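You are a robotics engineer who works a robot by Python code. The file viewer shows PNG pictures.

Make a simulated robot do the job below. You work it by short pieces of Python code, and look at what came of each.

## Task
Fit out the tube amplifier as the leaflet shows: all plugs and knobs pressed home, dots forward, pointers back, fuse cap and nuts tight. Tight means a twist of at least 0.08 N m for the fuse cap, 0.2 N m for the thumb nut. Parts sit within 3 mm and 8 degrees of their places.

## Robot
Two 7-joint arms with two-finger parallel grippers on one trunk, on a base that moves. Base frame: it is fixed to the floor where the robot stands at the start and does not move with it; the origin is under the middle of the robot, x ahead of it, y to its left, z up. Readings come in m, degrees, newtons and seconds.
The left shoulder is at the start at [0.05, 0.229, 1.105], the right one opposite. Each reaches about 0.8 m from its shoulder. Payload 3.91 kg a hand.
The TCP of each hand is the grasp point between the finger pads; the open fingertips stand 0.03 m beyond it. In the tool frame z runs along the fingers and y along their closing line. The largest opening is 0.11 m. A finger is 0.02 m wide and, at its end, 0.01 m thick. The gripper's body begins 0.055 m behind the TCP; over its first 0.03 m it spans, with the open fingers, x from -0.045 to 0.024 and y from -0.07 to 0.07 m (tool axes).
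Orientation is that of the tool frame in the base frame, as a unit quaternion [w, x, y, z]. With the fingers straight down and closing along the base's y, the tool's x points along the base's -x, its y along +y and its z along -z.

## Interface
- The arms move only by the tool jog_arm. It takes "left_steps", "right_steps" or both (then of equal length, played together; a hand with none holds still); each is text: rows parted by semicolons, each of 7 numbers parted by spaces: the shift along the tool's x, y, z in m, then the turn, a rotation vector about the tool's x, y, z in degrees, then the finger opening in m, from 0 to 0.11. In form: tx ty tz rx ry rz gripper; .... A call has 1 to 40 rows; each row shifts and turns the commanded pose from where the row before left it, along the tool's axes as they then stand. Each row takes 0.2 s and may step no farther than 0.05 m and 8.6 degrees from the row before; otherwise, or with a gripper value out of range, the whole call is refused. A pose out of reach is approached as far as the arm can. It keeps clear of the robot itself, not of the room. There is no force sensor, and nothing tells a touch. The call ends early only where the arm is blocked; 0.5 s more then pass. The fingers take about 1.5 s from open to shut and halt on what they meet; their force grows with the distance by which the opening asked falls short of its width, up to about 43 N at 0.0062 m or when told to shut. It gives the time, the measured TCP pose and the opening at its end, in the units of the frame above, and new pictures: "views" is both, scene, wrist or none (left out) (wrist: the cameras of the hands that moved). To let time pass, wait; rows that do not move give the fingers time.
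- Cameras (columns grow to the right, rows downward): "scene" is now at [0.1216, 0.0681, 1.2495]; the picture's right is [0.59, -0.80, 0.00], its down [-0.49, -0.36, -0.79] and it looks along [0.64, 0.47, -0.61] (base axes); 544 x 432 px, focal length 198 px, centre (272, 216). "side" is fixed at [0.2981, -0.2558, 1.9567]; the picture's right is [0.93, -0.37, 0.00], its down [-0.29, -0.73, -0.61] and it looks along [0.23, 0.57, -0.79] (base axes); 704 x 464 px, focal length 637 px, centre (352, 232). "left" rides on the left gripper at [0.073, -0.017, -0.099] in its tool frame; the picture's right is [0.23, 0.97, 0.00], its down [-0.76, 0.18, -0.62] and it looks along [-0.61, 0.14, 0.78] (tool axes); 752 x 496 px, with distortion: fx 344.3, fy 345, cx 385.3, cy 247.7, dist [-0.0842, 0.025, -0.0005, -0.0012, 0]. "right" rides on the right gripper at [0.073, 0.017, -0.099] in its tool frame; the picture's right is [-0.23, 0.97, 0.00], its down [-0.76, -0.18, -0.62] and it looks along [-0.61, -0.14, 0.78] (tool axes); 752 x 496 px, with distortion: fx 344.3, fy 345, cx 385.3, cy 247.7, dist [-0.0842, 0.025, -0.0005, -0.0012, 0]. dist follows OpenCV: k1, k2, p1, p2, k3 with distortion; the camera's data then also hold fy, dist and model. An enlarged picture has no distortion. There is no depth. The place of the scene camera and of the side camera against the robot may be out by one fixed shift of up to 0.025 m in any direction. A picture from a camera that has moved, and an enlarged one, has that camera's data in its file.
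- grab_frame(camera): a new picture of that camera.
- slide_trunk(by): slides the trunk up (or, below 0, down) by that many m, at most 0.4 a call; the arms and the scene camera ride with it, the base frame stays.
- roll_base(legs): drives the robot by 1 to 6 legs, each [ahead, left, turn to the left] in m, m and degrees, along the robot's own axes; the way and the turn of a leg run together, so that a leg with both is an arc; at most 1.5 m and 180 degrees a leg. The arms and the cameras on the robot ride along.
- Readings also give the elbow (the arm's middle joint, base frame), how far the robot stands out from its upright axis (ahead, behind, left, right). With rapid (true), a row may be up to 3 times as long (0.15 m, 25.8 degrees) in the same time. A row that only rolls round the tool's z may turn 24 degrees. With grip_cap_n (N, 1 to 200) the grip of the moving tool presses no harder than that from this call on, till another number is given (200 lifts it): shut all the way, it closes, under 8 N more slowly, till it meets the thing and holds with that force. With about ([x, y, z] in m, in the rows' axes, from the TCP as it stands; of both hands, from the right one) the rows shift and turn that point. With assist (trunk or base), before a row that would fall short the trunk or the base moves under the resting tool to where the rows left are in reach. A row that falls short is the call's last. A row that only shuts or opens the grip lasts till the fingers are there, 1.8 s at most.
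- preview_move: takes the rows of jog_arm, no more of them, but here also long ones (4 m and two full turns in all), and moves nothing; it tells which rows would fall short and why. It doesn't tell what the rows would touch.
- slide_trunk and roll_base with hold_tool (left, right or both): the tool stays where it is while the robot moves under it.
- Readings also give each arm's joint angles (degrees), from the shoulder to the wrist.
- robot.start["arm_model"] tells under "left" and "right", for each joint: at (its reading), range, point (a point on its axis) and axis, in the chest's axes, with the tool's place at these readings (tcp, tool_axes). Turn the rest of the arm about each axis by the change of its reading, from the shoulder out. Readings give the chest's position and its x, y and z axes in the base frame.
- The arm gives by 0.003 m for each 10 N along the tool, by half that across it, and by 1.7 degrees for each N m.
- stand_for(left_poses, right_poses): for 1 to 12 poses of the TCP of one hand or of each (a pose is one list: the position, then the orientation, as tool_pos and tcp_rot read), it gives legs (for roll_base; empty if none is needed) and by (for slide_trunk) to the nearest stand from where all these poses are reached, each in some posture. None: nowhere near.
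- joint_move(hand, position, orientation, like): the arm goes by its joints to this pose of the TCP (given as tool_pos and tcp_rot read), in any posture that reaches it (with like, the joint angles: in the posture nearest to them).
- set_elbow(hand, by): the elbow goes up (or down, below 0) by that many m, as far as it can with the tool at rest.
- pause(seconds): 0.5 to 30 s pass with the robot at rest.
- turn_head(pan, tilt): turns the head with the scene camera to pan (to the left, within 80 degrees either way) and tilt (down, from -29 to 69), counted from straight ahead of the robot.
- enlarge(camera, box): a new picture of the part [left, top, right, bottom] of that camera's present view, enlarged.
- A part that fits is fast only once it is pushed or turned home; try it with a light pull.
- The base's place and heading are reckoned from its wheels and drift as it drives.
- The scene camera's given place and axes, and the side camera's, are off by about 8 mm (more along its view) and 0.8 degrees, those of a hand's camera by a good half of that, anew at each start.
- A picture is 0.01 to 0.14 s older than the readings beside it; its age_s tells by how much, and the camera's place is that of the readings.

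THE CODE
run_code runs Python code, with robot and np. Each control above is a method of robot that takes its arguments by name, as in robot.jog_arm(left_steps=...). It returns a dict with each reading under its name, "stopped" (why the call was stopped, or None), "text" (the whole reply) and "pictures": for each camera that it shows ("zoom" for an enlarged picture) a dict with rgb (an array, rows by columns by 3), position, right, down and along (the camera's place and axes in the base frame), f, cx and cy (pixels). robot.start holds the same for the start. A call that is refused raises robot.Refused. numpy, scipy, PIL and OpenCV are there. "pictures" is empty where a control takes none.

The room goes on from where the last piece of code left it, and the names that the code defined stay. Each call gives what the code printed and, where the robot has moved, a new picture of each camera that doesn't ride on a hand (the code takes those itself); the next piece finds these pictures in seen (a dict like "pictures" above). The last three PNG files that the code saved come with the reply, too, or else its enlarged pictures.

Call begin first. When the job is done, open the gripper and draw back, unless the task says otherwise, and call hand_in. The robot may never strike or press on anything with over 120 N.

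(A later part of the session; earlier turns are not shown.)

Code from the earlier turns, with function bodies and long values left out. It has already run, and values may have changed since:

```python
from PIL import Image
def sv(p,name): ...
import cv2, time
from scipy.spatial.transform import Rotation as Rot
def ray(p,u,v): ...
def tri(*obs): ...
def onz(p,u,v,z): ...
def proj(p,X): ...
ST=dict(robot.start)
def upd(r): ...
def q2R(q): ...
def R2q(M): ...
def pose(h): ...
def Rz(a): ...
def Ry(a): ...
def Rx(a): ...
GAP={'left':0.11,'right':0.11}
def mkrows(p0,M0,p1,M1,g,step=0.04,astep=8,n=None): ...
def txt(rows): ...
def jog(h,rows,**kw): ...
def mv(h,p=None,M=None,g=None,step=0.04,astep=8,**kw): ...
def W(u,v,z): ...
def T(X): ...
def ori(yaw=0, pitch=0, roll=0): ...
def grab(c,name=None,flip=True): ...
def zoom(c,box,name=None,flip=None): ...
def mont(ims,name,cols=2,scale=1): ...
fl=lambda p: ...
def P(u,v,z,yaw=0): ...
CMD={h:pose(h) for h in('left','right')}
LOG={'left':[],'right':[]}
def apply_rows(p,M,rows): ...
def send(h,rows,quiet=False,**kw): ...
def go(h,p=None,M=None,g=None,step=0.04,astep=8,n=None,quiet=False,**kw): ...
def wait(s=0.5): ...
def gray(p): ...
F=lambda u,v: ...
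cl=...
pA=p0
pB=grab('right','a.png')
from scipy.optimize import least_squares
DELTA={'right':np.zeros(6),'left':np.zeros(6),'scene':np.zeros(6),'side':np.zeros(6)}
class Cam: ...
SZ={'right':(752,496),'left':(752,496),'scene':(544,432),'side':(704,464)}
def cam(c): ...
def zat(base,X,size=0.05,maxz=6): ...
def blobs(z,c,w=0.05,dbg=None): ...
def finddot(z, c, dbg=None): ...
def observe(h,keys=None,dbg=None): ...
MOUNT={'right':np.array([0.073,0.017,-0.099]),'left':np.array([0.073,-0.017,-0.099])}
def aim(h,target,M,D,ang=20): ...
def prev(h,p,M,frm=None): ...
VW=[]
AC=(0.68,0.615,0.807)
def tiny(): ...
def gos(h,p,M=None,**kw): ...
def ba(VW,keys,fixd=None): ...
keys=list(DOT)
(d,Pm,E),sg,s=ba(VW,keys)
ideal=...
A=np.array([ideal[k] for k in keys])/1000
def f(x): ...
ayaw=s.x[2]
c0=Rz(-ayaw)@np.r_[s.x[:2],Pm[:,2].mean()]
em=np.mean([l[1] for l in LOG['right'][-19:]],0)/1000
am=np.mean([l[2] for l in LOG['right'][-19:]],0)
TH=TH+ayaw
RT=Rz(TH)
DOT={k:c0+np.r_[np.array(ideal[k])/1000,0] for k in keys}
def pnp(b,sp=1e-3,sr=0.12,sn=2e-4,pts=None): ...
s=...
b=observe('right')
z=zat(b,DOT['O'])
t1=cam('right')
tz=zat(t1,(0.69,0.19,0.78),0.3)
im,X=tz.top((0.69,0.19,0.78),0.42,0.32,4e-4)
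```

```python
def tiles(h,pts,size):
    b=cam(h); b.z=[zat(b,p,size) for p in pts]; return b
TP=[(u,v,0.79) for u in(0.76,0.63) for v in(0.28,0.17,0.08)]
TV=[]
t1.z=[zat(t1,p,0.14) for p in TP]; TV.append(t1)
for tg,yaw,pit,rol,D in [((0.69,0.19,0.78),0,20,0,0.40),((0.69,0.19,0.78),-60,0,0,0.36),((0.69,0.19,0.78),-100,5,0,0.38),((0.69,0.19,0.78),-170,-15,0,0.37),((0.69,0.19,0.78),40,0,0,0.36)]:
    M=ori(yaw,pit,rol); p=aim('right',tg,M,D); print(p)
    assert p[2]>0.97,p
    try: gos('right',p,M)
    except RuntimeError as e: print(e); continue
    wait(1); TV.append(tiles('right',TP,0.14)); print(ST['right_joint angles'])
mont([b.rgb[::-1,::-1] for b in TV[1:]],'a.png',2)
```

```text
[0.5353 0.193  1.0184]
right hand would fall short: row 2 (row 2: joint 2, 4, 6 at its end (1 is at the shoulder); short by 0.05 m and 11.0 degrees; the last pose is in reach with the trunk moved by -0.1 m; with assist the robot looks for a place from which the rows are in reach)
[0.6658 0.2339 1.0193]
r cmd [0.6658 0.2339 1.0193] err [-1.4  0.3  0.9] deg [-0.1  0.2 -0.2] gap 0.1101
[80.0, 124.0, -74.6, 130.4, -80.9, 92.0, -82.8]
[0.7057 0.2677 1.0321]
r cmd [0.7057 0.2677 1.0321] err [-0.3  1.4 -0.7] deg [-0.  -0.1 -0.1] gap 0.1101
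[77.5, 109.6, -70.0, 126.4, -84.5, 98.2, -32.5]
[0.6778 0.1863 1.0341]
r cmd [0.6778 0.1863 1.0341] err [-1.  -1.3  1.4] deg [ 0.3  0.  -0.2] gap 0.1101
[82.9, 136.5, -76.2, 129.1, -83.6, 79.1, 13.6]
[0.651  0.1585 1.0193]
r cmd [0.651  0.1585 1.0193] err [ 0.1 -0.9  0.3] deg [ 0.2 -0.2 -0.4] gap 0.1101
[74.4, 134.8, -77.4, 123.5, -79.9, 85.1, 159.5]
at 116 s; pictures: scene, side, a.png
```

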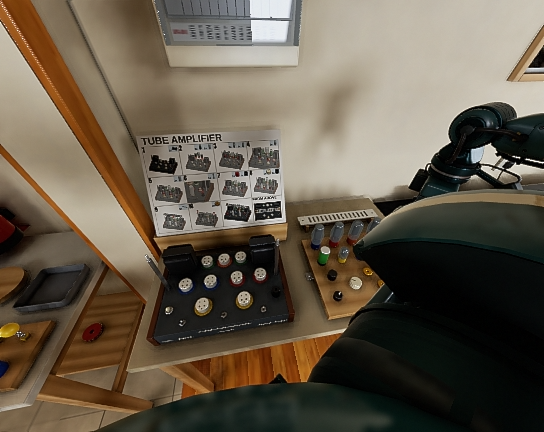

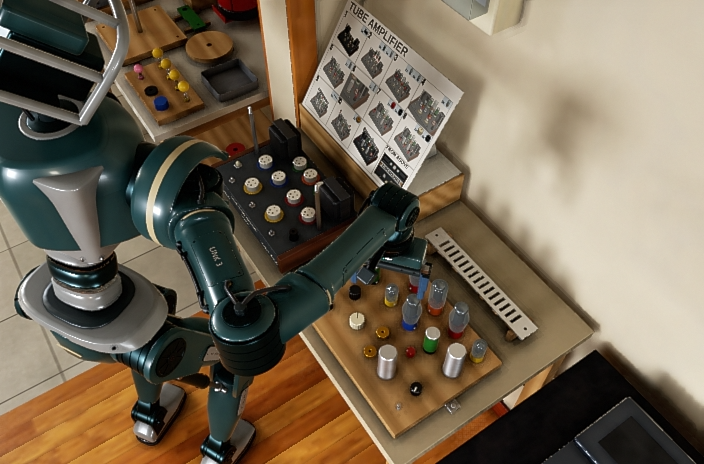

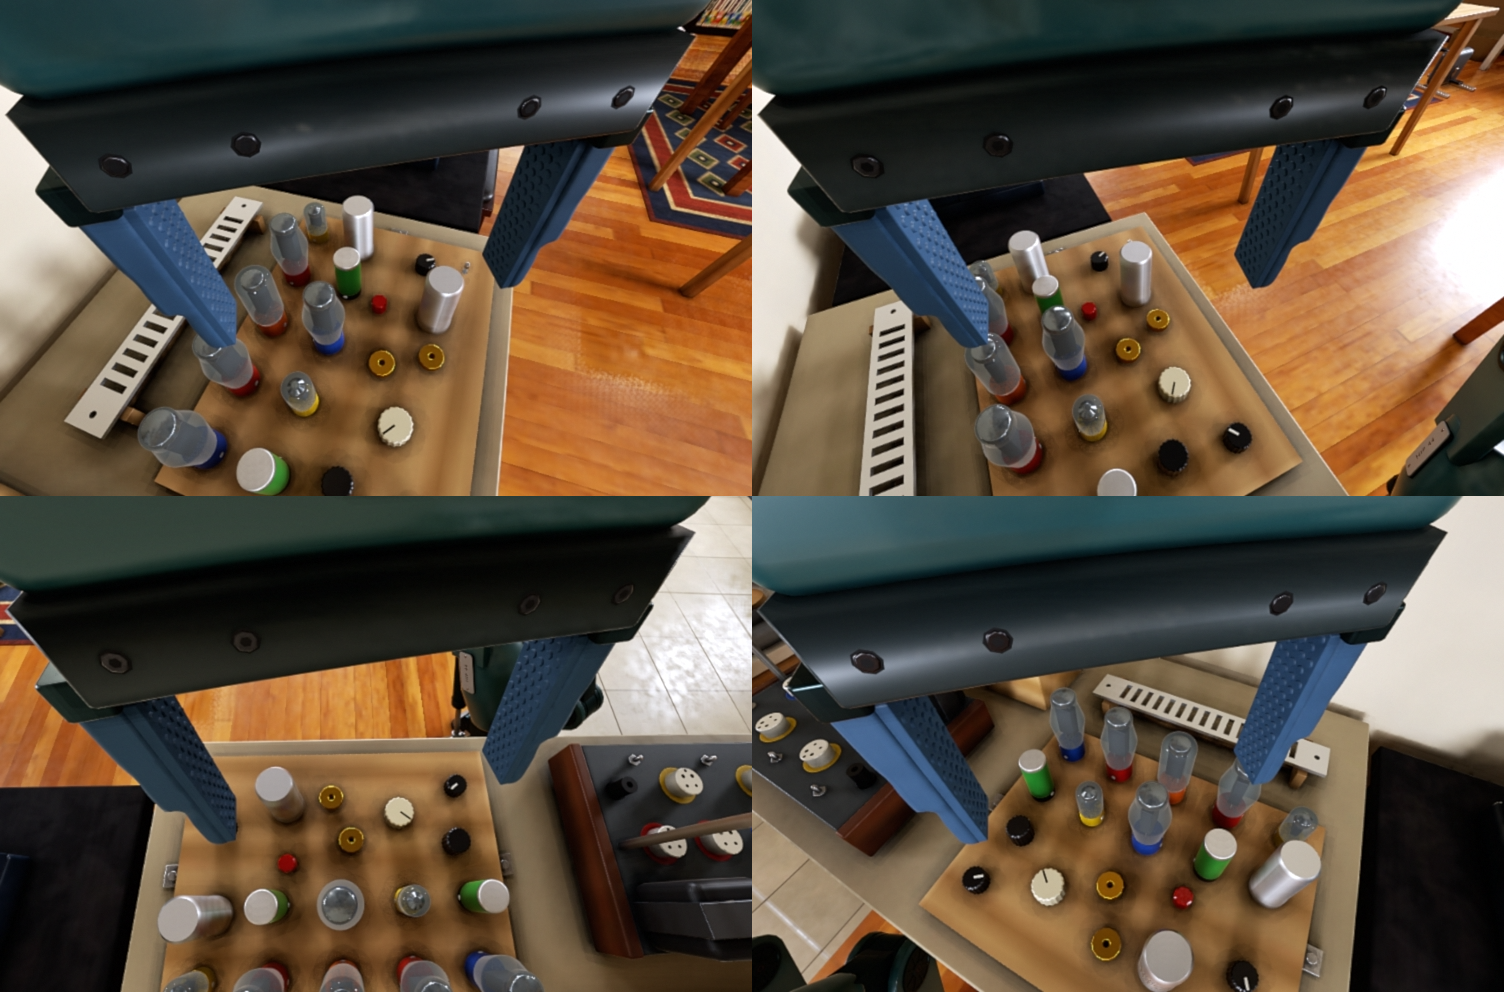

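```python
def tri2(obs):
    A=np.zeros((3,3));b=np.zeros(3);rs=[]
    for c,u,v in obs:
        d=c.ray(u,v);M=np.eye(3)-np.outer(d,d);A+=M;b+=M@c.o;rs.append((c.o,M))
    X=np.linalg.solve(A,b)
    return X,[round(float(np.linalg.norm(M@(X-o)))*1e3,1) for o,M in rs]
OFF={0:(0,0),1:(0,0),2:(752,0),3:(0,496),4:(752,496)}
ck={'cream':{0:(324,423),1:(395,427),4:(1047,886),3:(398,811)},'kA':{0:(258,471),2:(1237,437),3:(455,786),4:(975,880)},'fcap':{0:(257,400),2:(1172,456),3:(456,840),4:(1019,828)},
'n1':{0:(372,381),1:(382,362),3:(350,839),4:(1110,885)},'n2':{0:(403,425),1:(432,356),3:(331,796),4:(1105,944)},'jewel':{0:(428,345),1:(379,302),3:(287,862),4:(1183,896)},
'kB':{0:(501,368),1:(426,262),4:(1243,977)},'can1':{0:(474,417),1:(446,281),3:(273,783),4:(1166,957)},'can2':{1:(358,207),3:(178,920),4:(1301,858)},
'g1':{1:(256,467),3:(493,896),4:(1032,761)},'g2':{0:(443,296),1:(347,258),3:(260,907),4:(1220,841)},'fuse':{0:(527,414),1:(468,264)},
'trayFL':{2:(1302,461),4:(921,902),3:(481,752)},'guardL':{1:(93,414),4:(1112,685)},'guardR':{1:(246,204),2:(893,311),4:(1317,757)}}
PT={}
for k,o in ck.items():
    X,e=tri2([(TV[i],*F(u-OFF[i][0],v-OFF[i][1])) for i,(u,v) in o.items()]); PT[k]=X; print(k,X,e)
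def best(b,X):
    c=[b]+getattr(b,'z',[]); sc=[]
    for z in c[1:]:
        uv=z.proj(X); sc.append(min(uv[0],z.rgb.shape[1]-uv[0],uv[1],z.rgb.shape[0]-uv[1]))
    return c[1+int(np.argmax(sc))] if sc and max(sc)>60 else b
def elev(z,c,w=0.06,h=0.14,res=2e-4,grid=0.01):
    c=np.array(c,float); d=c-z.o; d[2]=0; d/=np.linalg.norm(d); ex=np.array([d[1],-d[0],0])
    im,X=z.warp(c,ex,(0,0,-1),w,h,res); im=im.copy(); H,Wd=im.shape[:2]
    for zz in np.arange(np.ceil((c[2]-h/2)/grid),(c[2]+h/2)/grid)*grid:
        y=int(round((H-1)/2-(zz-c[2])/res)); cv2.line(im,(0,y),(12,y),(255,0,255),1); cv2.line(im,(Wd//2-3,y),(Wd//2+3,y),(255,0,255),1); cv2.putText(im,'%d'%round(zz*1000),(13,y+4),0,0.35,(255,0,255),1)
    for xx in np.arange(-int(w/2/0.005),int(w/2/0.005)+1)*0.005:
        x=int(round((Wd-1)/2+xx/res)); cv2.line(im,(x,H-(16 if abs(xx)<1e-6 else 8)),(x,H),(255,0,255),1)
    return im
u1,u2=0.789,0.725
for k,uv in {'b1':(u1,0.31),'r1':(u1,0.243),'o':(u1,0.176),'r2':(u1,0.109),'y2':(u1,0.042),'y1':(u2,0.243),'b2':(u2,0.176)}.items(): PT[k]=np.r_[uv,0.82]
mont([elev(best(TV[i],np.r_[PT[k][:2],0.82]),np.r_[PT[k][:2],0.82],h=0.16) for i,k in [(4,'r1'),(4,'o'),(4,'g1'),(4,'y1'),(1,'can2')]],'a.png',5)
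```

```text
cream [0.6391 0.2359 0.7699] [0.4, 1.0, 0.6, 0.8]
kA [0.61   0.3052 0.7675] [0.3, 0.3, 0.9, 0.8]
fcap [0.6742 0.2953 0.776 ] [0.5, 0.6, 0.6, 0.5]
n1 [0.6679 0.1811 0.7725] [0.2, 0.3, 0.1, 0.2]
n2 [0.6203 0.1606 0.7732] [0.7, 0.3, 0.4, 0.6]
jewel [0.6899 0.1148 0.7723] [0.7, 0.4, 0.4, 0.7]
kB [0.6498 0.0446 0.7732] [0.8, 0.5, 0.4]
can1 [0.6253 0.1106 0.8396] [0.9, 0.7, 0.6, 1.0]
can2 [0.7396 0.039  0.8389] [1.3, 0.2, 1.2]
g1 [0.7311 0.3062 0.8239] [0.9, 0.4, 1.0]
g2 [0.7306 0.103  0.8265] [1.1, 0.9, 0.9, 1.2]
fuse [0.6001 0.0331 0.7743] [0.6, 0.6]
trayFL [0.5654 0.3462 0.7598] [0.8, 1.7, 1.6]
guardL [0.9295 0.3185 0.7647] [1.5, 1.5]
guardR [0.9181 0.0212 0.7747] [2.4, 1.9, 0.8]
at 116 s; pictures: a.png
```

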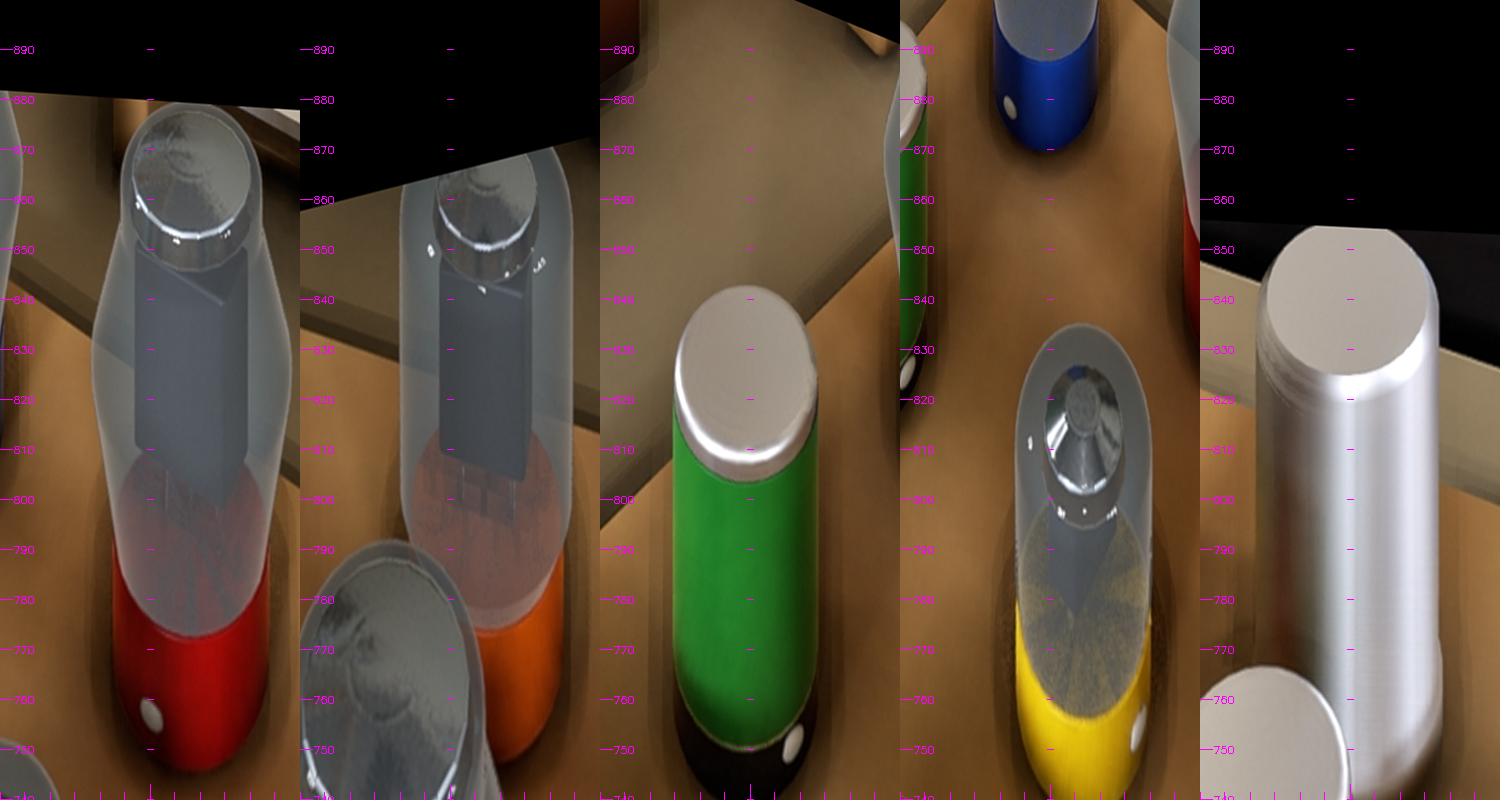

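```python
YPR={'right':np.array([40.-360,0,0]),'left':np.array([30.,0,0])}
def path(h,p=None,ypr=None,g=None,step=0.04,astep=8,n=None,frm=None):
    p0,M0,y0=frm or (*CMD[h],YPR[h])
    p1=p0 if p is None else W(*p); y1=y0 if ypr is None else np.array(list(ypr)+[0]*(3-len(ypr)),float)
    g=GAP[h] if g is None else g
    if ypr is None: return mkrows(p0,M0,p1,M0,g,step,astep,n),y1
    dM=Rot.from_matrix(M0@ori(*y0).T).as_rotvec()
    if n is None: n=max(1,int(np.ceil(np.linalg.norm(p1-p0)/step)),int(np.ceil((np.linalg.norm(y1-y0)*1.05+np.degrees(np.linalg.norm(dM)))/astep)))
    rows=[];M=M0
    for i in range(1,n+1):
        Mn=Rot.from_rotvec(dM*(1-i/n)).as_matrix()@ori(*(y0+(y1-y0)*i/n))
        rows.append(list(M.T@((p1-p0)/n))+list(Rot.from_matrix(M.T@Mn).as_rotvec(degrees=True))+[g]); M=Mn
    return rows,y1
def check(h,rows):
    t=robot.preview_move(**{h+'_steps':txt(rows)})['text']
    return None if 'every row' in t else t
def G(h,p=None,ypr=None,g=None,step=0.04,astep=8,n=None,quiet=False,chk=True,**kw):
    if chk:
        t=check(h,path(h,p,ypr,g,0.06,20)[0])
        if t: raise RuntimeError(t)
    rows,y1=path(h,p,ypr,g,step,astep,n)
    if g is not None: GAP[h]=g
    r=send(h,rows,quiet,**kw); YPR[h]=y1
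    return r
def here(h='right'): return T(CMD[h][0])
G('right',(0.70,0.25,1.03),(-90,0,0)); print(ST['right_joint angles'])
CMD['left']=pose('left')
LV=[]
for az,pit,D,tg in [(-30,10,0.36,AC),(-40,30,0.36,AC)]:
    M=ori(az,pit); p=aim('left',tg,M,D); print(p)
    try: G('left',p,(az,pit))
    except RuntimeError as e: print(e); continue
    wait(1); b=observe('left'); LV.append(b); print(len(b.ob),ST['left_joint angles'])
Image.fromarray(b.rgb[::-1,::-1]).save('a.png')
```

```text
r cmd [0.7  0.25 1.03] err [ 0.1  0.4 -1.6] deg [ 0.1  0.1 -0.1] gap 0.1101
[82.6, 115.2, -74.5, 125.1, -82.2, 95.4, -49.3]
[0.6008 0.6596 1.0339]
l cmd [0.6008 0.6596 1.0339] err [ 1.1 -1.  -4.7] deg [0.3 0.  0.3] gap 0.1099
9 [99.3, 7.6, -90.2, 105.6, 92.7, -80.8, 38.8]
[0.5544 0.719  0.9892]
l cmd [0.5544 0.719  0.9892] err [-0.1  0.5 -4.4] deg [ 0.2 -0.1 -0.2] gap 0.1099
9 [89.9, 34.3, -94.3, 129.8, 72.8, -60.2, 29.7]
at 128 s; pictures: scene, side, a.png
```

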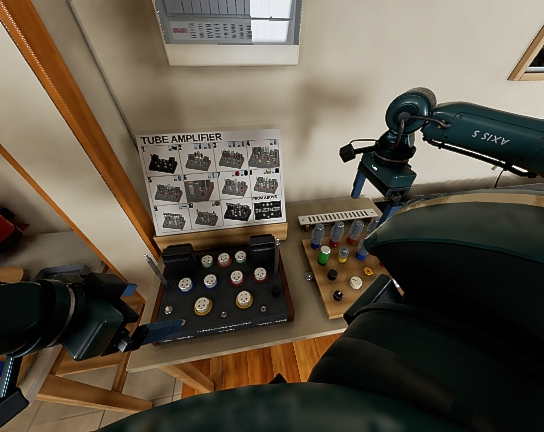

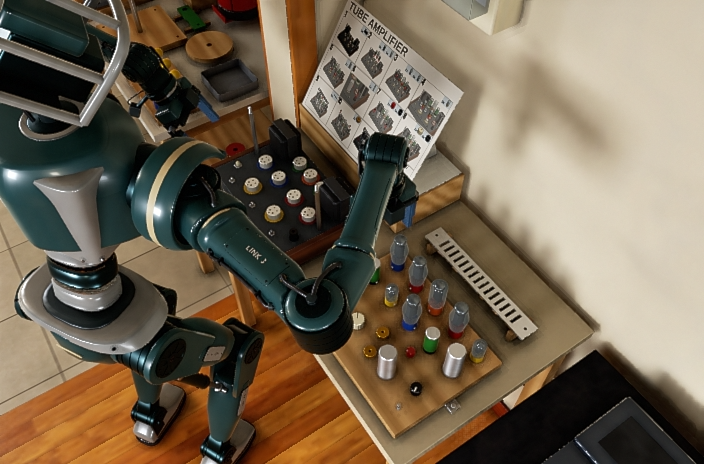

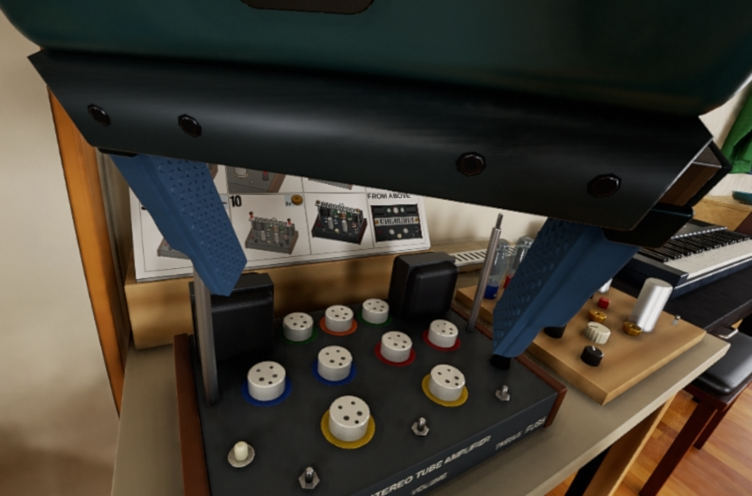

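```python
CMD['left']=(CMD['left'][0]+np.array([0,0,-0.0045]),CMD['left'][1])
def amptiles(b):
    b.z=[zat(b,p,s) for p,s in [((0.605,0.73,0.81),0.07),((0.595,0.615,0.81),0.05),((0.605,0.51,0.81),0.07),((0.692,0.76,0.95),0.05),((0.692,0.47,0.95),0.05)]]
for az,pit,rol,D,tg in [(-15,25,15,0.36,AC),(-55,20,-15,0.38,AC),(-35,40,0,0.38,AC),(-40,50,0,0.38,AC),(-40,56,0,0.40,(0.68,0.615,0.82))]:
    M=ori(az,pit,rol); p=aim('left',tg,M,D); print(p)
    try: G('left',p,(az,pit,rol))
    except RuntimeError as e: print(e); continue
    wait(1); b=observe('left'); amptiles(b); LV.append(b); print(len(b.ob),ST['left_joint angles'])
def calib(VW):
    def f(x):
        d=x[:6];E=x[6:].reshape(-1,6); r=[]
        for b,e in zip(VW,E):
            o=b.o0+b.C0@d[:3]; C=b.C0@Rot.from_rotvec(d[3:]).as_matrix()
            tcp=b.rd[0]; Re=Rot.from_rotvec(e[3:]).as_matrix(); o=tcp+Re@(o-tcp)+e[:3]; C=Re@C
            for k,n in b.ob.items():
                Y=(DOT[k]-o)@C; r+=list((Y[:2]/Y[2]-n)/2e-4)
            r+=list(e[:3]/7e-4)+list(e[3:]/np.radians(0.08))
        return np.array(r)
    s=least_squares(f,np.zeros(6+6*len(VW)),x_scale=1e-3,loss='soft_l1',f_scale=3)
    print(s.x[:3]*1e3,np.degrees(s.x[3:6]),np.sqrt(np.mean(s.fun**2))); print((s.x[6:].reshape(-1,6)[:,:3]*1e3).round(1))
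    return s.x[:6]
DELTA['left']=calib(LV)
for b in LV:
    pnp(b)
    for z in getattr(b,'z',[]): z.o,z.C=b.o,b.C
Image.fromarray(b.rgb[::-1,::-1]).save('a.png'); print(b.o)
```

```text
[0.5256 0.5913 0.9951]
left hand would fall short: row 3 (row 3: the arm would meet the robot's body; short by 0.012 m and 3.0 degrees; no clear posture reaches the last pose from here; it does with the base -0.071 m ahead and 0.071 to the left; it does with the tool turned by [-14.0, 1.0, -6.0] degrees about the base axes; with assist the robot looks for a place from which the rows are in reach)
[0.6534 0.766  1.0223]
l cmd [0.6534 0.766  1.0223] err [-2.8  2.   3.2] deg [-0.1  0.2 -0.4] gap 0.1099
9 [91.2, 20.7, -86.7, 85.5, 112.0, -81.0, -23.9]
[0.5072 0.7335 0.9681]
l cmd [0.5072 0.7335 0.9681] err [-2.4  1.8  4.1] deg [-0.   0.   0.1] gap 0.1099
9 [81.9, 47.9, -95.4, 144.1, 53.1, -54.9, 40.1]
[0.4992 0.7641 0.9293]
l cmd [0.4992 0.7641 0.9293] err [-2.3 -0.7  3. ] deg [0.3 0.  0.2] gap 0.1099
4 [73.2, 60.9, -101.2, 140.8, 45.7, -33.0, 24.4]
[0.4749 0.7832 0.9219]
l cmd [0.4749 0.7832 0.9219] err [-0.   1.2  6.5] deg [-0.1 -0.2  0.3] gap 0.1099
1 [70.5, 70.4, -105.7, 140.9, 43.4, -19.3, 17.7]
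[-2.2672  3.9925  0.7276] [-0.2461 -0.3044 -0.1069] 0.40722527439139095
[[-0.3 -0.4  0.3]
 [-0.5  0.6 -0.8]
 [ 0.1 -0.2  1.1]
 [ 0.   0.4  0.3]
 [ 1.2 -1.  -0.2]
 [ 0.1  0.2 -0.3]]
[0.368  0.8475 0.9244]
at 136 s; pictures: scene, side, a.png
```

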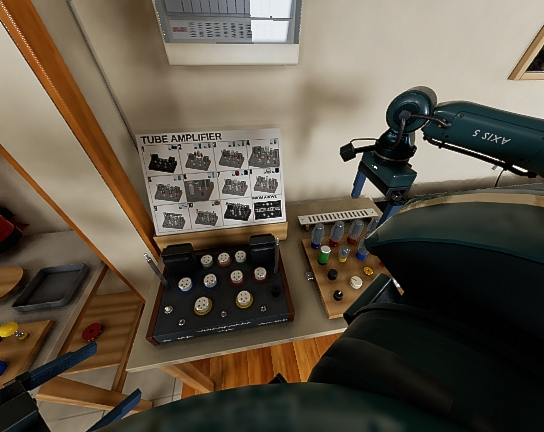

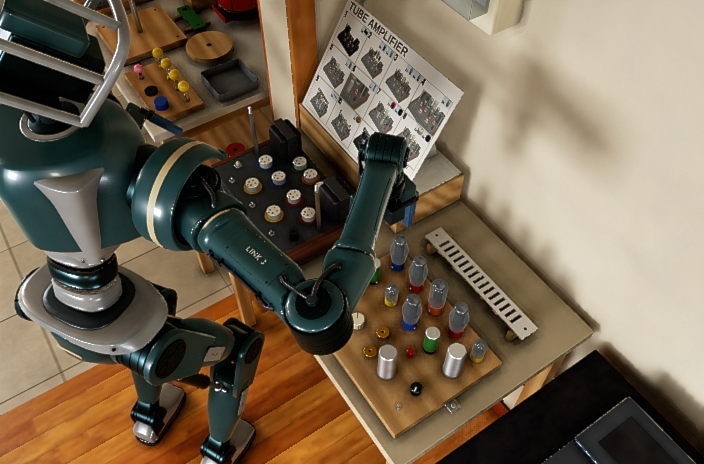

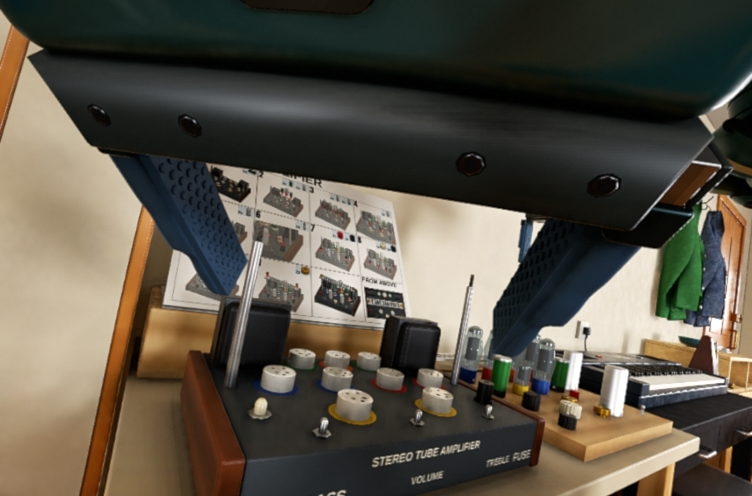

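```python
def err(h):
    p1,M1=pose(h); p,M=CMD[h]; return (T(p1-p)*1000).round(1),T(Rot.from_matrix(M1@M.T).as_rotvec(degrees=True)).round(2)
print(err('left'),err('right'),ST['chest position'])
for b in LV: print((b.rd[0]-b.cmd[0]).round(4))
for b in VW: print((b.rd[0]-b.cmd[0]).round(4),end='')
print()
for b in TV: print((b.rd[0]-b.cmd[0]).round(4))
def px(b,X): return (np.array([751,495])-b.proj(X)).round(0)
lb=LV[-1]
def fromflip(b,u,v,z): return b.onz(*F(u,v),z)
pa=Cam(pA,'right');pb=Cam(pB,'right')
for k,a,b_,c in [('lamp',(199,421),(229,410),(260,405)),('sL',(241,456),(274,440),(325,421)),('sM',(352,425),(371,413),(419,411)),('sR',(458,403),(465,393),(491,406)),('fh',(483,352),(491,350),(486,384)),('pL',(106,282),(130,338),(259,242))]:
    print(k,tri2([(pa,*F(*a)),(pb,*F(*b_)),(lb,*F(*c))]))
```

```text
(array([0.6, 0.6, 4.8]), array([-0.04, -0.02,  0.37])) (array([-0.2,  0.4, -1.6]), array([ 0.09,  0.07, -0.39])) [0.1391, 0.5913, 1.1681]
[ 0.001  -0.0006 -0.0046]
[-0.0005  0.0007 -0.0044]
[-0.0026  0.0018  0.0028]
[-0.0023  0.0019  0.0041]
[-0.0012 -0.0008  0.0031]
[0.0006 0.0006 0.0048]
[ 0.0006 -0.0018  0.0006][ 0.002  -0.0026 -0.0008][ 0.002  -0.0012 -0.0008][ 0.0012  0.0006 -0.0004][ 0.0019 -0.0003  0.0008][0.0004 0.0002 0.0009][ 0.0011 -0.0006  0.0002][ 0.0017 -0.0012 -0.0005][ 0.0002 -0.0009  0.0003][ 0.0015  0.0013 -0.0002][ 0.0011 -0.0003  0.0009][ 0.0011 -0.0012  0.0013][0.002  0.0007 0.0018][ 0.0022 -0.001   0.0015][ 0.0003 -0.0025  0.0003][ 0.0014  0.0003 -0.0005][-0.0013  0.0023 -0.0002][ 0.002  -0.0001 -0.0011]
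[-0.0018  0.0007  0.0023]
[-0.0014  0.0003  0.001 ]
[-0.0004  0.0017 -0.0007]
[-0.0008 -0.0011  0.0014]
[ 0.0003 -0.0009  0.0003]
lamp (array([0.6303, 0.7511, 0.8058]), [1.3, 0.7, 1.8])
sL (array([0.5941, 0.7119, 0.8083]), [1.8, 1.6, 1.4])
sM (array([0.5977, 0.6146, 0.8097]), [1.5, 1.2, 0.6])
sR (array([0.5934, 0.5171, 0.8107]), [1.6, 1.9, 1.0])
fh (array([0.6292, 0.4804, 0.8206]), [1.1, 0.8, 0.4])
pL (array([0.6944, 0.7666, 0.9376]), [4.0, 2.5, 5.7])
at 136 s; pictures: none, as the robot has not moved
```

```python
CMD['left']=(CMD['left'][0]+np.array([0,0,0.004]),CMD['left'][1])
C0=c0+np.array([0.01213,0,0]); print(C0)
SK={k:DOT[k]+np.array([0.01213,0,0]) for k in DOT}
FIT={'lamp':(-62,135),'sL':(-98,97),'sM':(-94,0),'sR':(-98,-97),'fh':(-62,-135),'pL':(0,145),'pR':(0,-145)}
FIT={k:C0[:2]+np.array(v)/1000 for k,v in FIT.items()}
lb=observe('left'); pnp(lb)
ims=[]
for k in ['lamp','sL','sM','sR','fh']:
    c=np.r_[FIT[k],0.81]; ims.append(elev(zat(lb,c,0.04),c,0.03,0.04,1e-4,0.005))
for k in ['pL','pR']:
    c=np.r_[FIT[k],0.94]; ims.append(elev(zat(lb,c,0.04),c,0.03,0.04,1e-4,0.005))
for k in ['Y1','B1','O']:
    c=SK[k]; ims.append(elev(zat(lb,c,0.04),c-[0,0,0.005],0.03*1.333,0.04*1.333,1.333e-4,0.005))
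mont(ims,'a.png',5)
ims=[]
for k in ['g1','b2','y1','cream','kA','fcap']:
    c=np.r_[PT[k][:2],0.81]; ims.append(elev(zat(lb,c,0.14),c,0.05,0.14,2e-4,0.01))
mont(ims,'b.png',6)
```

```text
[0.6919 0.6156 0.8147]
at 136 s; pictures: a.png, b.png
```

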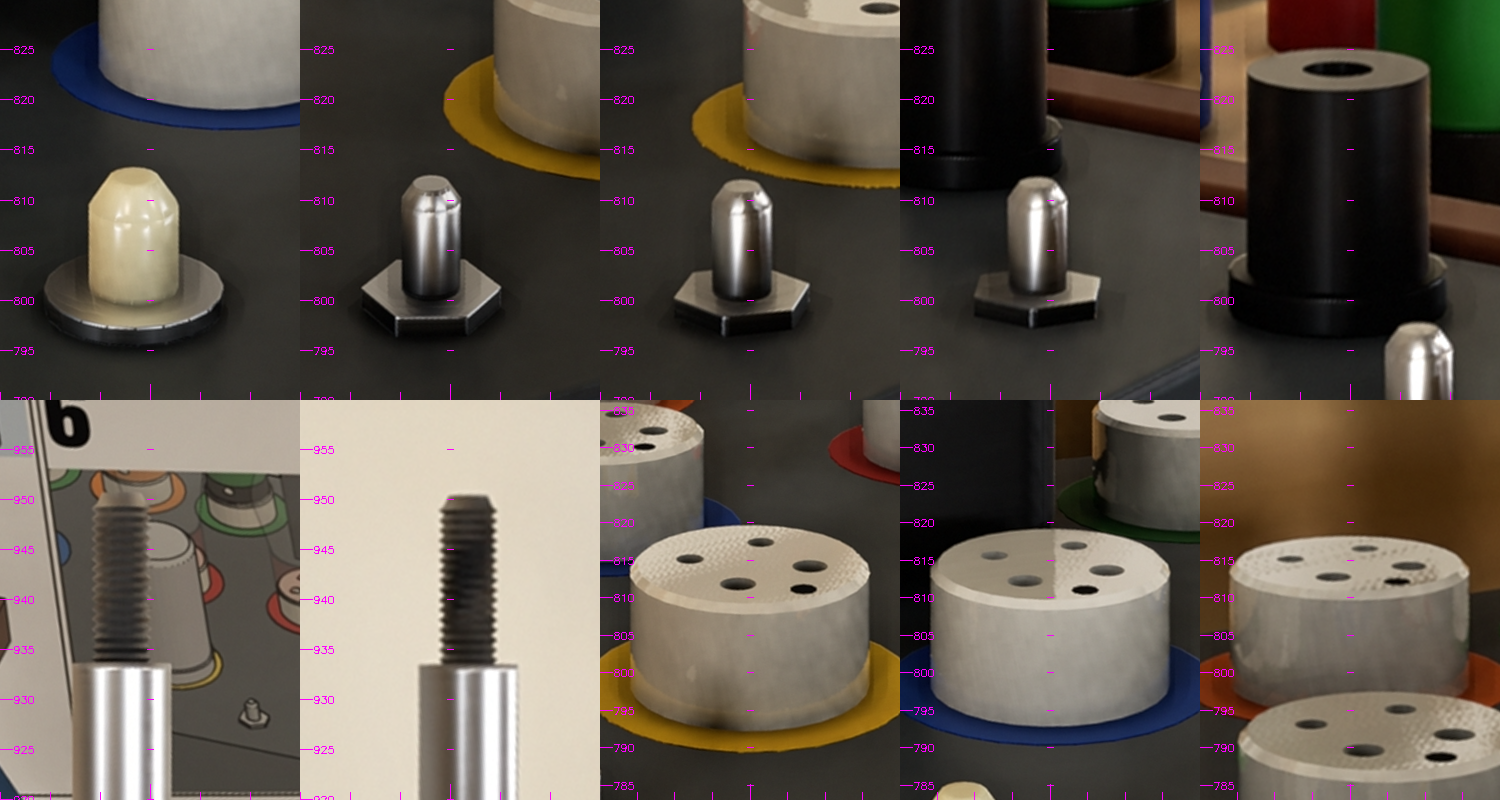

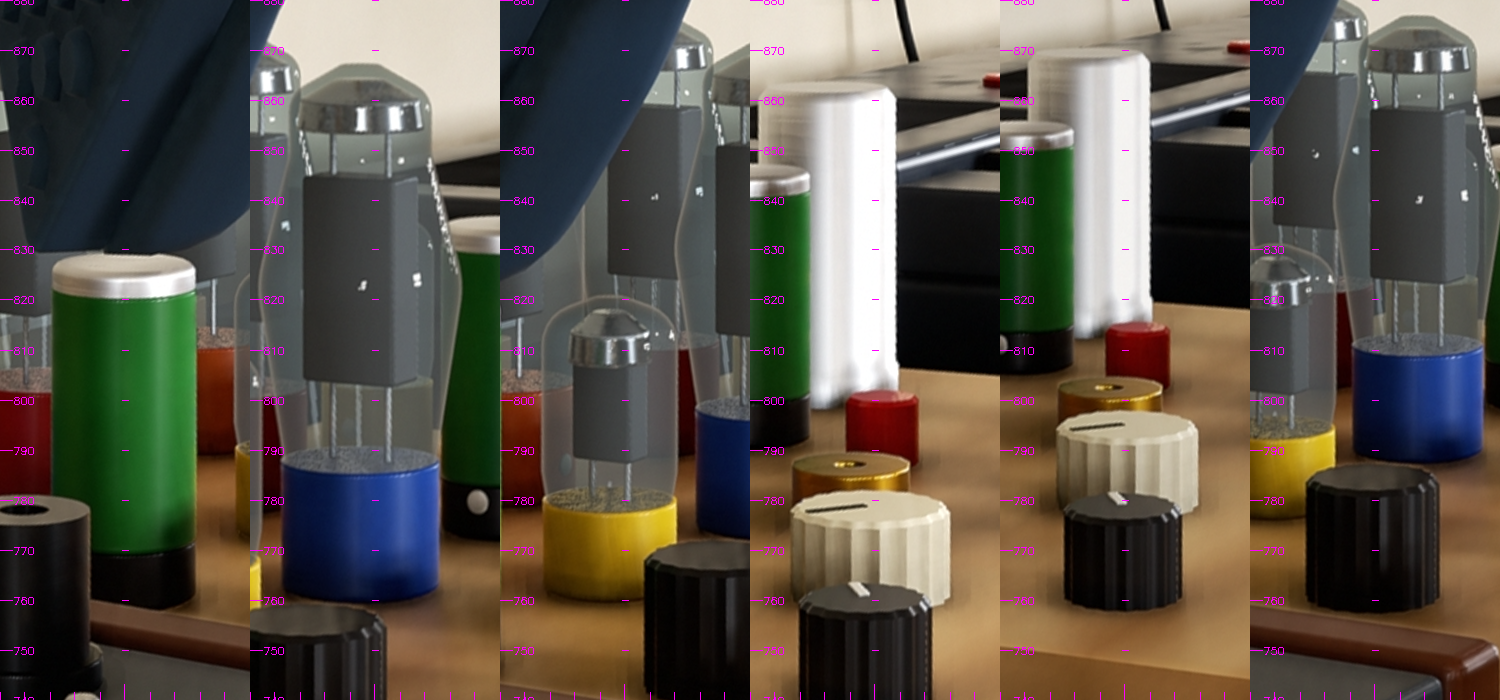

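```python
from scipy.ndimage import map_coordinates, gaussian_filter1d
def Rp(x): return Rot.from_rotvec([x[3],x[4],0],degrees=True).as_matrix()@Rz(x[5])
def samples(model,x,o):
    # local points and tangents of the edges seen from o. model entries in mm
    R=Rp(x); ol=R.T@(o-x[:3]); az=np.arctan2(ol[1],ol[0]); D=np.hypot(ol[0],ol[1]); P=[];Tn=[];ID=[]
    for i,m in enumerate(model):
        if m[0]=='cyl':
            _,z0,z1,r=m[:4]; z0/=1e3;z1/=1e3;r/=1e3
            for s in(1,-1):
                a=az+s*np.arccos(min(r/D,1))
                for z in np.linspace(z0,z1,max(3,min(12,int((z1-z0)/0.001)))):
                    P.append([r*np.cos(a),r*np.sin(a),z]);Tn.append([0,0,1]);ID.append(i)
        else:
            k,z,r=m[:3]; z/=1e3;r/=1e3; lim=np.arccos(min(r/D,1))
            aa={'near':np.linspace(-lim*0.85,lim*0.85,20),'far':np.pi+np.linspace(-1,1,20)*(np.pi-lim)*0.85,'all':np.linspace(-np.pi,np.pi,36,endpoint=False)}[k]+az
            for a in aa: P.append([r*np.cos(a),r*np.sin(a),z]);Tn.append([-np.sin(a),np.cos(a),0]);ID.append(i)
    return np.array(P),np.array(Tn),np.array(ID)
def edges(z,X,Tn,rng,mask=None):
    uv=z.proj(X); t=z.proj(X+Tn*1e-4)-uv; t/=np.linalg.norm(t,axis=1)[:,None]; n=np.c_[-t[:,1],t[:,0]]
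    sc=np.linalg.norm(X-z.o,axis=1); sc=((X-z.o)@z.C[:,2])/z.f*1e3   # mm per px
    if not hasattr(z,'lab'): z.lab=cv2.GaussianBlur(np.sqrt(z.rgb.astype(np.float32)*255),(0,0),0.8)
    k=int(np.ceil(rng/np.median(sc)))+3; s=np.arange(-k,k+.01,0.5); tt=np.arange(-2,3)*1.0
    G_=uv[:,None,None,:]+s[None,:,None,None]*n[:,None,None,:]+tt[None,None,:,None]*t[:,None,None,:]
    pr=np.stack([map_coordinates(z.lab[...,c],[G_[...,1],G_[...,0]],order=1,mode='nearest').mean(2) for c in range(3)],-1)
    g=np.linalg.norm(gaussian_filter1d(pr,1.5,axis=1,order=1),axis=2)*2
    w=np.exp(-0.5*(s[None]*sc[:,None]/(rng*0.8))**2); j=np.argmax((g*w)[:,2:-2],1)+2; i=np.arange(len(j))
    for _ in range(3): j=np.clip(j+(g[i,j+1]>g[i,j])-(g[i,j-1]>g[i,j]).astype(int),1,len(s)-2)
    den=g[i,j-1]-2*g[i,j]+g[i,j+1]; dj=np.where(den<-1e-6,0.5*(g[i,j-1]-g[i,j+1])/np.minimum(den,-1e-6),0)
    off=s[j]+0.5*np.clip(dj,-1,1); H,Wd=z.rgb.shape[:2]
    ok=(g[i,j]>2.0)&(uv[:,0]>3)&(uv[:,0]<Wd-3)&(uv[:,1]>3)&(uv[:,1]<H-3)
    return uv+off[:,None]*n,n,sc,ok*np.minimum(g[i,j]/8,1)
def fit(model,x0,views,sig=(3,3,3,1,1,0),rngs=(2.5,1.5,0.8,0.5),dots=None,show=None):
    x0=np.array(list(x0)+[0]*(6-len(x0)),float); x=x0.copy(); sg=np.array(sig,float); fr=sg>0; un=np.array([1e-3]*3+[1]*3)
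    for rng in rngs:
        E=[]
        for z in views:
            P,Tn,ID=samples(model,x,z.o); R=Rp(x); E.append((z,P,ID)+edges(z,P@R.T+x[:3],Tn@R.T,rng))
        def res(xx):
            R=Rp(xx); return [((z.proj(P@R.T+xx[:3])-q)*n).sum(1)*sc for z,P,ID,q,n,sc,w in E]
        def mk(y): xx=x0.copy(); xx[fr]+=y*un[fr]; return xx
        def f(y):
            xx=mk(y); r=[a*e[6]/(rng*0.2) for a,e in zip(res(xx),E)]
            for z,Pl,q in dots or []: r.append(np.tile((z.proj(Rp(xx)@Pl+xx[:3])-q)*((xx[:3]-z.o)@z.C[:,2])/z.f*1e3/(rng*0.2),2)*0.7)
            return np.r_[np.concatenate(r),y/sg[fr]]
        s=least_squares(f,((x-x0)/un)[fr],loss='cauchy',f_scale=1.0,diff_step=None); x=mk(s.x)
    rs=res(x); inl=[round(float(np.mean((np.abs(a)<0.25)&(e[6]>0))),2) for a,e in zip(rs,E)]
    if show is not None:
        for (z,P,ID,q,n,sc,w),a in zip(E,rs):
            if not hasattr(z,'ov'): z.ov=z.rgb.copy(); z.bb=[]
            uv=z.proj(P@Rp(x).T+x[:3]); z.bb.append(uv)
            for p,aa,ww in zip(uv,a,w): cv2.circle(z.ov,(int(round(p[0])),int(round(p[1]))),1,(0,255,255) if abs(aa)<0.25 and ww>0 else (255,0,255),-1)
            if z not in show: show.append(z)
    fit.E=E; fit.rs=rs
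    return x,inl
def radial(model,x):
    # mean outward residual of each model entry, mm
    out={}
    for (z,P,ID,q,n,sc,w),a in zip(fit.E,fit.rs):
        R=Rp(x); X=P@R.T+x[:3]; rad=np.c_[P[:,:2]/np.linalg.norm(P[:,:2],axis=1)[:,None],np.zeros(len(P))]@R.T
        k=((z.proj(X+rad*1e-3)-z.proj(X))*n).sum(1)*sc
        for i in set(ID):
            m=(ID==i)&(w>0.2)&(np.abs(k)>0.3); out.setdefault(int(i),[]).extend(-a[m]/k[m])
    return {i:round(float(np.median(v)),2) for i,v in out.items() if len(v)}
def crops(show,name,size=380,cols=4):
    ims=[]
    for z in show:
        uv=np.vstack(z.bb); c=(uv.min(0)+uv.max(0))/2; h=max((uv.max(0)-uv.min(0)).max()*0.6,60); k=size/(2*h); sgn=-1 if z.name in CMD else 1
        A=np.array([[sgn*k,0,size/2-sgn*k*c[0]],[0,sgn*k,size/2-sgn*k*c[1]]]); ims.append(cv2.warpAffine(z.ov,A,(size,size),flags=cv2.INTER_AREA)); del z.ov
    mont(ims,name,min(cols,len(ims)))
DECK=0.7987; TRAY=0.762
MS=[('cyl',-13,-3,16),('near',-15.7,16),('near',-15.7,21)]
show=[]
for k in['Y1','R1']:
    zs=[zat(lb,SK[k],0.05)]; x,inl=fit(MS,SK[k],zs,sig=(1,1,1,0,0,0),show=show); print(k,((x[:3]-SK[k])*1e3),inl,radial(MS,x))
MOD={'g':[('cyl',12,60,14.5),('near',0,14.5),('near',10,14.5)],
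     'st':[('cyl',3,22,15.75),('near',0,15.75),('near',26,15.75)],
     'y':[('cyl',3,15,13.5),('near',0,13.5),('near',18,13.5)]}
for k,m,vs in[('g1','g',[1,3,4]),('g2','g',[0,1,3,4]),('b2','st',[1,2,4]),('y1','y',[1,2,4])]:
    c=np.r_[PT[k][:2],TRAY]
    if k in('b2','y1'): c[:2]+=[0.006,-0.005]
    x,inl=fit(MOD[m],c,[best(TV[i],c) for i in vs],sig=(3,3,2,0,0,0),rngs=(3,2,1.2,1),show=None); print(k,x,inl,radial(MOD[m],x))
    zs=[best(TV[i],c) for i in vs][-2:]
    import copy
    fit(MOD[m],x,[copy.copy(z) for z in zs],sig=(.01,.01,.01,0,0,0),rngs=(1,),show=show)
crops(show,'a.png',300,5)
```

```text
Y1 [ 1.7968 -1.2116 -1.0608] [0.66] {0: -0.02, 1: -0.03, 2: 1.0}
R1 [ 2.562  -2.1194 -1.178 ] [0.66] {0: -0.02, 1: -0.05, 2: 1.45}
g1 [0.7306 0.3067 0.7616 0.     0.     0.    ] [0.27, 0.56, 0.58] {0: -0.04, 1: -0.15, 2: -0.15}
g2 [0.7312 0.1023 0.7609 0.     0.     0.    ] [0.8, 0.38, 0.17, 0.33] {0: -0.06, 1: -0.02, 2: -0.02}
b2 [0.7309 0.1708 0.7601 0.     0.     0.    ] [0.23, 0.67, 0.61] {0: 0.23, 1: 0.04, 2: -0.08}
y1 [0.731  0.239  0.7608 0.     0.     0.    ] [0.38, 0.84, 0.5] {0: 0.11, 1: -0.1, 2: -0.07}
at 136 s; pictures: a.png
```

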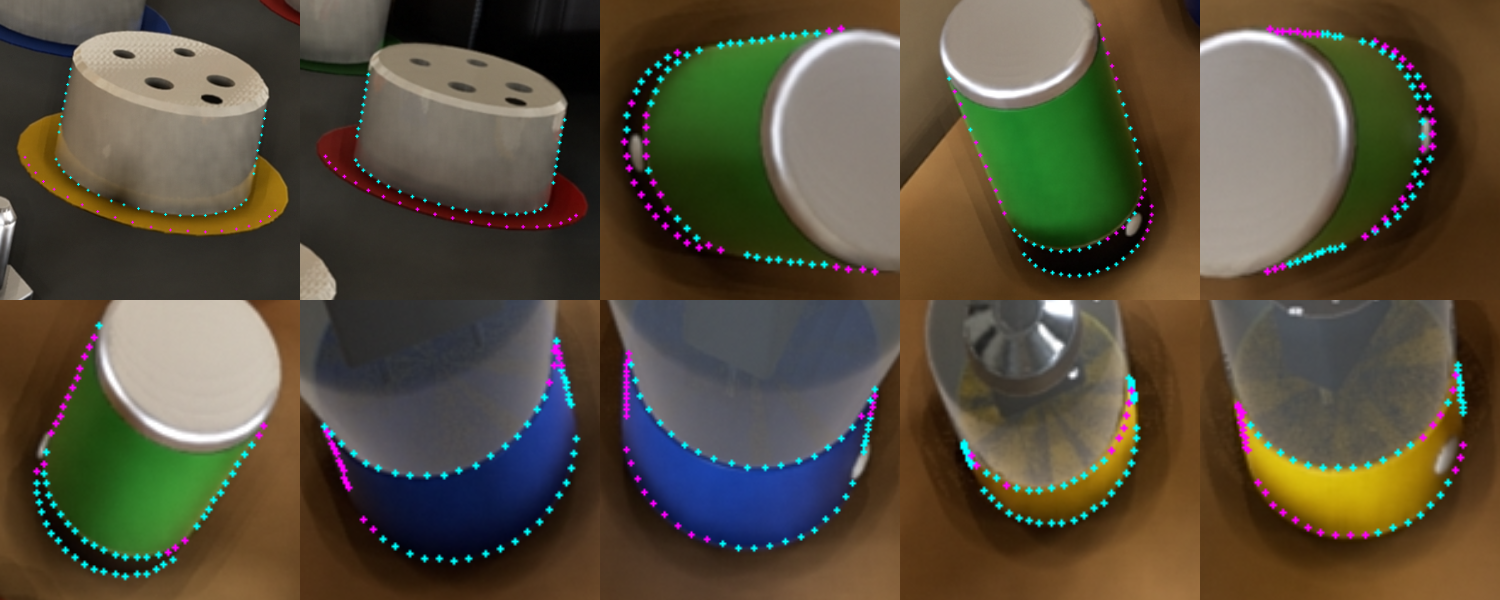

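```python
MOD['st']=[('cyl',3,22,15.9),('near',0,15.9),('near',26,15.9)]
for k,v,vs in[('b1',0.3067,[1,4]),('r1',0.2387,[0,1,4]),('o',0.1707,[0,1,4]),('r2',0.1027,[0,1,4]),('y2',0.0347,[0,1,4])]:
    c=np.r_[0.798,v,0.761]; m='y' if k=='y2' else 'st'
    x,inl=fit(MOD[m],c,[best(TV[i],c) for i in vs],sig=(3,3,1,0,0,0),rngs=(3,2,1.2,1)); print(k,x,inl,radial(MOD[m],x))
def gridtop(z,c,w,h,res,step=0.01,ref=None):
    im,X=z.top(c,w,h,res); im=im.copy(); H,Wd=im.shape[:2]; ref=np.zeros(2) if ref is None else np.array(ref[:2])
    for uu in np.arange(np.ceil((c[0]-ref[0]-h/2)/step),(c[0]-ref[0]+h/2)/step)*step:
        y=int(round((H-1)/2-(uu+ref[0]-c[0])/res)); cv2.putText(im,'%d'%round(uu*1000),(0,y+4),0,0.35,(0,255,255),1)
        for vv in np.arange(np.ceil((c[1]-ref[1]-w/2)/step),(c[1]-ref[1]+w/2)/step)*step:
            x=int(round((Wd-1)/2-(vv+ref[1]-c[1])/res)); cv2.circle(im,(x,y),1,(0,255,255),-1)
    for vv in np.arange(np.ceil((c[1]-ref[1]-w/2)/step),(c[1]-ref[1]+w/2)/step)*step:
        x=int(round((Wd-1)/2-(vv+ref[1]-c[1])/res)); cv2.putText(im,'%d'%round(vv*1000),(x-10,H-3),0,0.3,(0,255,255),1)
    return im
br=lambda im:(255*(im/255.)**0.6).astype(np.uint8)
mont([br(gridtop(VW[i],(0.755,0.6156,0.875),0.32,0.1,3e-4,0.01,C0)) for i in (0,9)],'a.png',1)
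c=(0.76,0.6156-0.08,0.85); mont([br(elev(zat(lb,c,0.1),c,0.1,0.1,2e-4))],'b.png',1)
```

```text
b1 [0.7991 0.3067 0.7626 0.     0.     0.    ] [0.83, 0.23] {0: 0.02, 1: 0.04, 2: 0.02}
r1 [0.7993 0.2388 0.7602 0.     0.     0.    ] [0.59, 0.25, 0.48] {0: -0.02, 1: 0.0, 2: -0.14}
o [0.7993 0.1707 0.7599 0.     0.     0.    ] [0.36, 0.42, 0.53] {0: 0.23, 1: -0.05, 2: 0.03}
r2 [0.7994 0.1024 0.7603 0.     0.     0.    ] [0.77, 0.3, 0.45] {0: -0.08, 1: 0.01, 2: -0.07}
y2 [0.7993 0.0345 0.7604 0.     0.     0.    ] [0.69, 0.33, 0.36] {0: -0.02, 1: 0.02, 2: -0.03}
at 136 s; pictures: a.png, b.png
```

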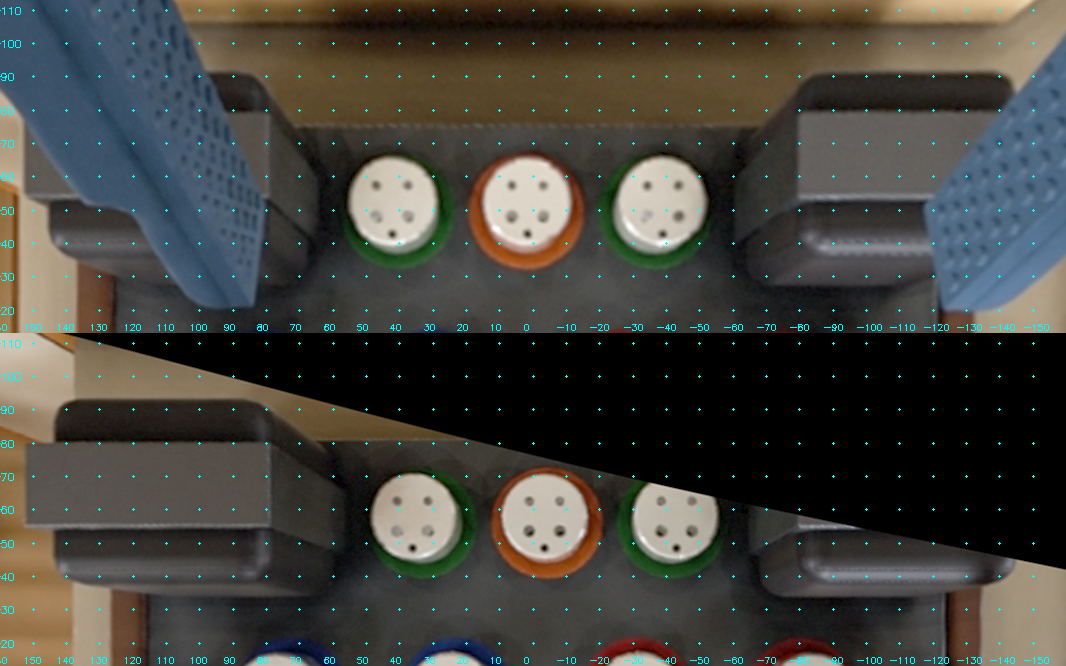

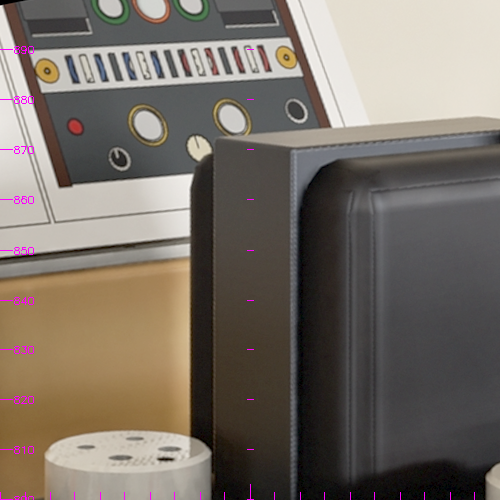

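```python
GRID={'g1':(0.731,0.3067),'y1':(0.731,0.2387),'b2':(0.731,0.1707),'g2':(0.731,0.1025),'b1':(0.7992,0.3067),'r1':(0.7992,0.2387),'o':(0.7992,0.1707),'r2':(0.7992,0.1025),'y2':(0.7992,0.0345)}
TRAY=0.7605
G('right',(0.68,0.60,1.03),(-40,0,0),g=0.04)
G('right',(0.66,0.61,0.90)); wait(1)
lb=observe('left'); pnp(lb); rb=observe('right'); pnp(rb); print(err('right'),err('left'),len(lb.ob),len(rb.ob),rb.tool[0],rb.e*1e3,lb.e*1e3,ST['right_joint angles'])
c=rb.tool[0]+[0,0,0.03]
i1=br(elev(zat(lb,c,0.16),c,0.2,0.16,2.5e-4))
show=[]
MS=[('cyl',-13,-3,16),('near',-15.7,16),('near',-15.7,22)]
for k in['O','B2']:
    zs=[zat(lb,SK[k],0.05),zat(rb,SK[k],0.05)]; x,inl=fit(MS,SK[k],zs,sig=(1,1,1,0,0,0),show=show); print(k,((x[:3]-SK[k])*1e3),inl,radial(MS,x))
crops(show,'b.png',300)
G('right',None,(-130,0,0)); wait(1); lb=cam('left'); c=T(pose('right')[0])+[0,0,0.03]
i2=br(elev(zat(lb,c,0.16),c,0.2,0.16,2.5e-4))
mont([i1,i2],'a.png',2)
print(T(pose('right')[0]))
```

```text
r cmd [0.68 0.6  1.03] err [ 1.5  2.7 -2.4] deg [-0.4  0.   0. ] gap 0.0403
r cmd [0.66 0.61 0.9 ] err [ 0.2 -1.9 -1.6] deg [-0.   0.  -0.2] gap 0.0403
(array([ 0.3, -2. , -1.2]), array([-0.  ,  0.  , -0.19])) (array([0.6, 0.6, 0.8]), array([ 0.01, -0.04,  0.27])) 6 5 [0.6578 0.6073 0.8997] [-2.5094 -0.6756  0.8889  0.1426 -1.2703  0.4418] [ 2.1413 -1.0986 -1.0652  1.4641 -0.8501 -1.2255] [71.9, 44.8, -84.3, 118.7, -104.6, 89.8, -36.6]
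O [ 0.0764 -0.0205 -0.1353] [0.6, 0.66] {0: -0.03, 1: -0.0, 2: 0.01}
B2 [ 0.1266 -0.0097 -0.2577] [0.81, 0.98] {0: -0.1, 1: -0.04, 2: 0.03}
r cmd [0.66 0.61 0.9 ] err [-0.4 -0.  -1.1] deg [ 0.1  0.1 -0.1] gap 0.0403
[0.6596 0.61   0.8989]
at 144 s; pictures: scene, side, b.png, a.png
```

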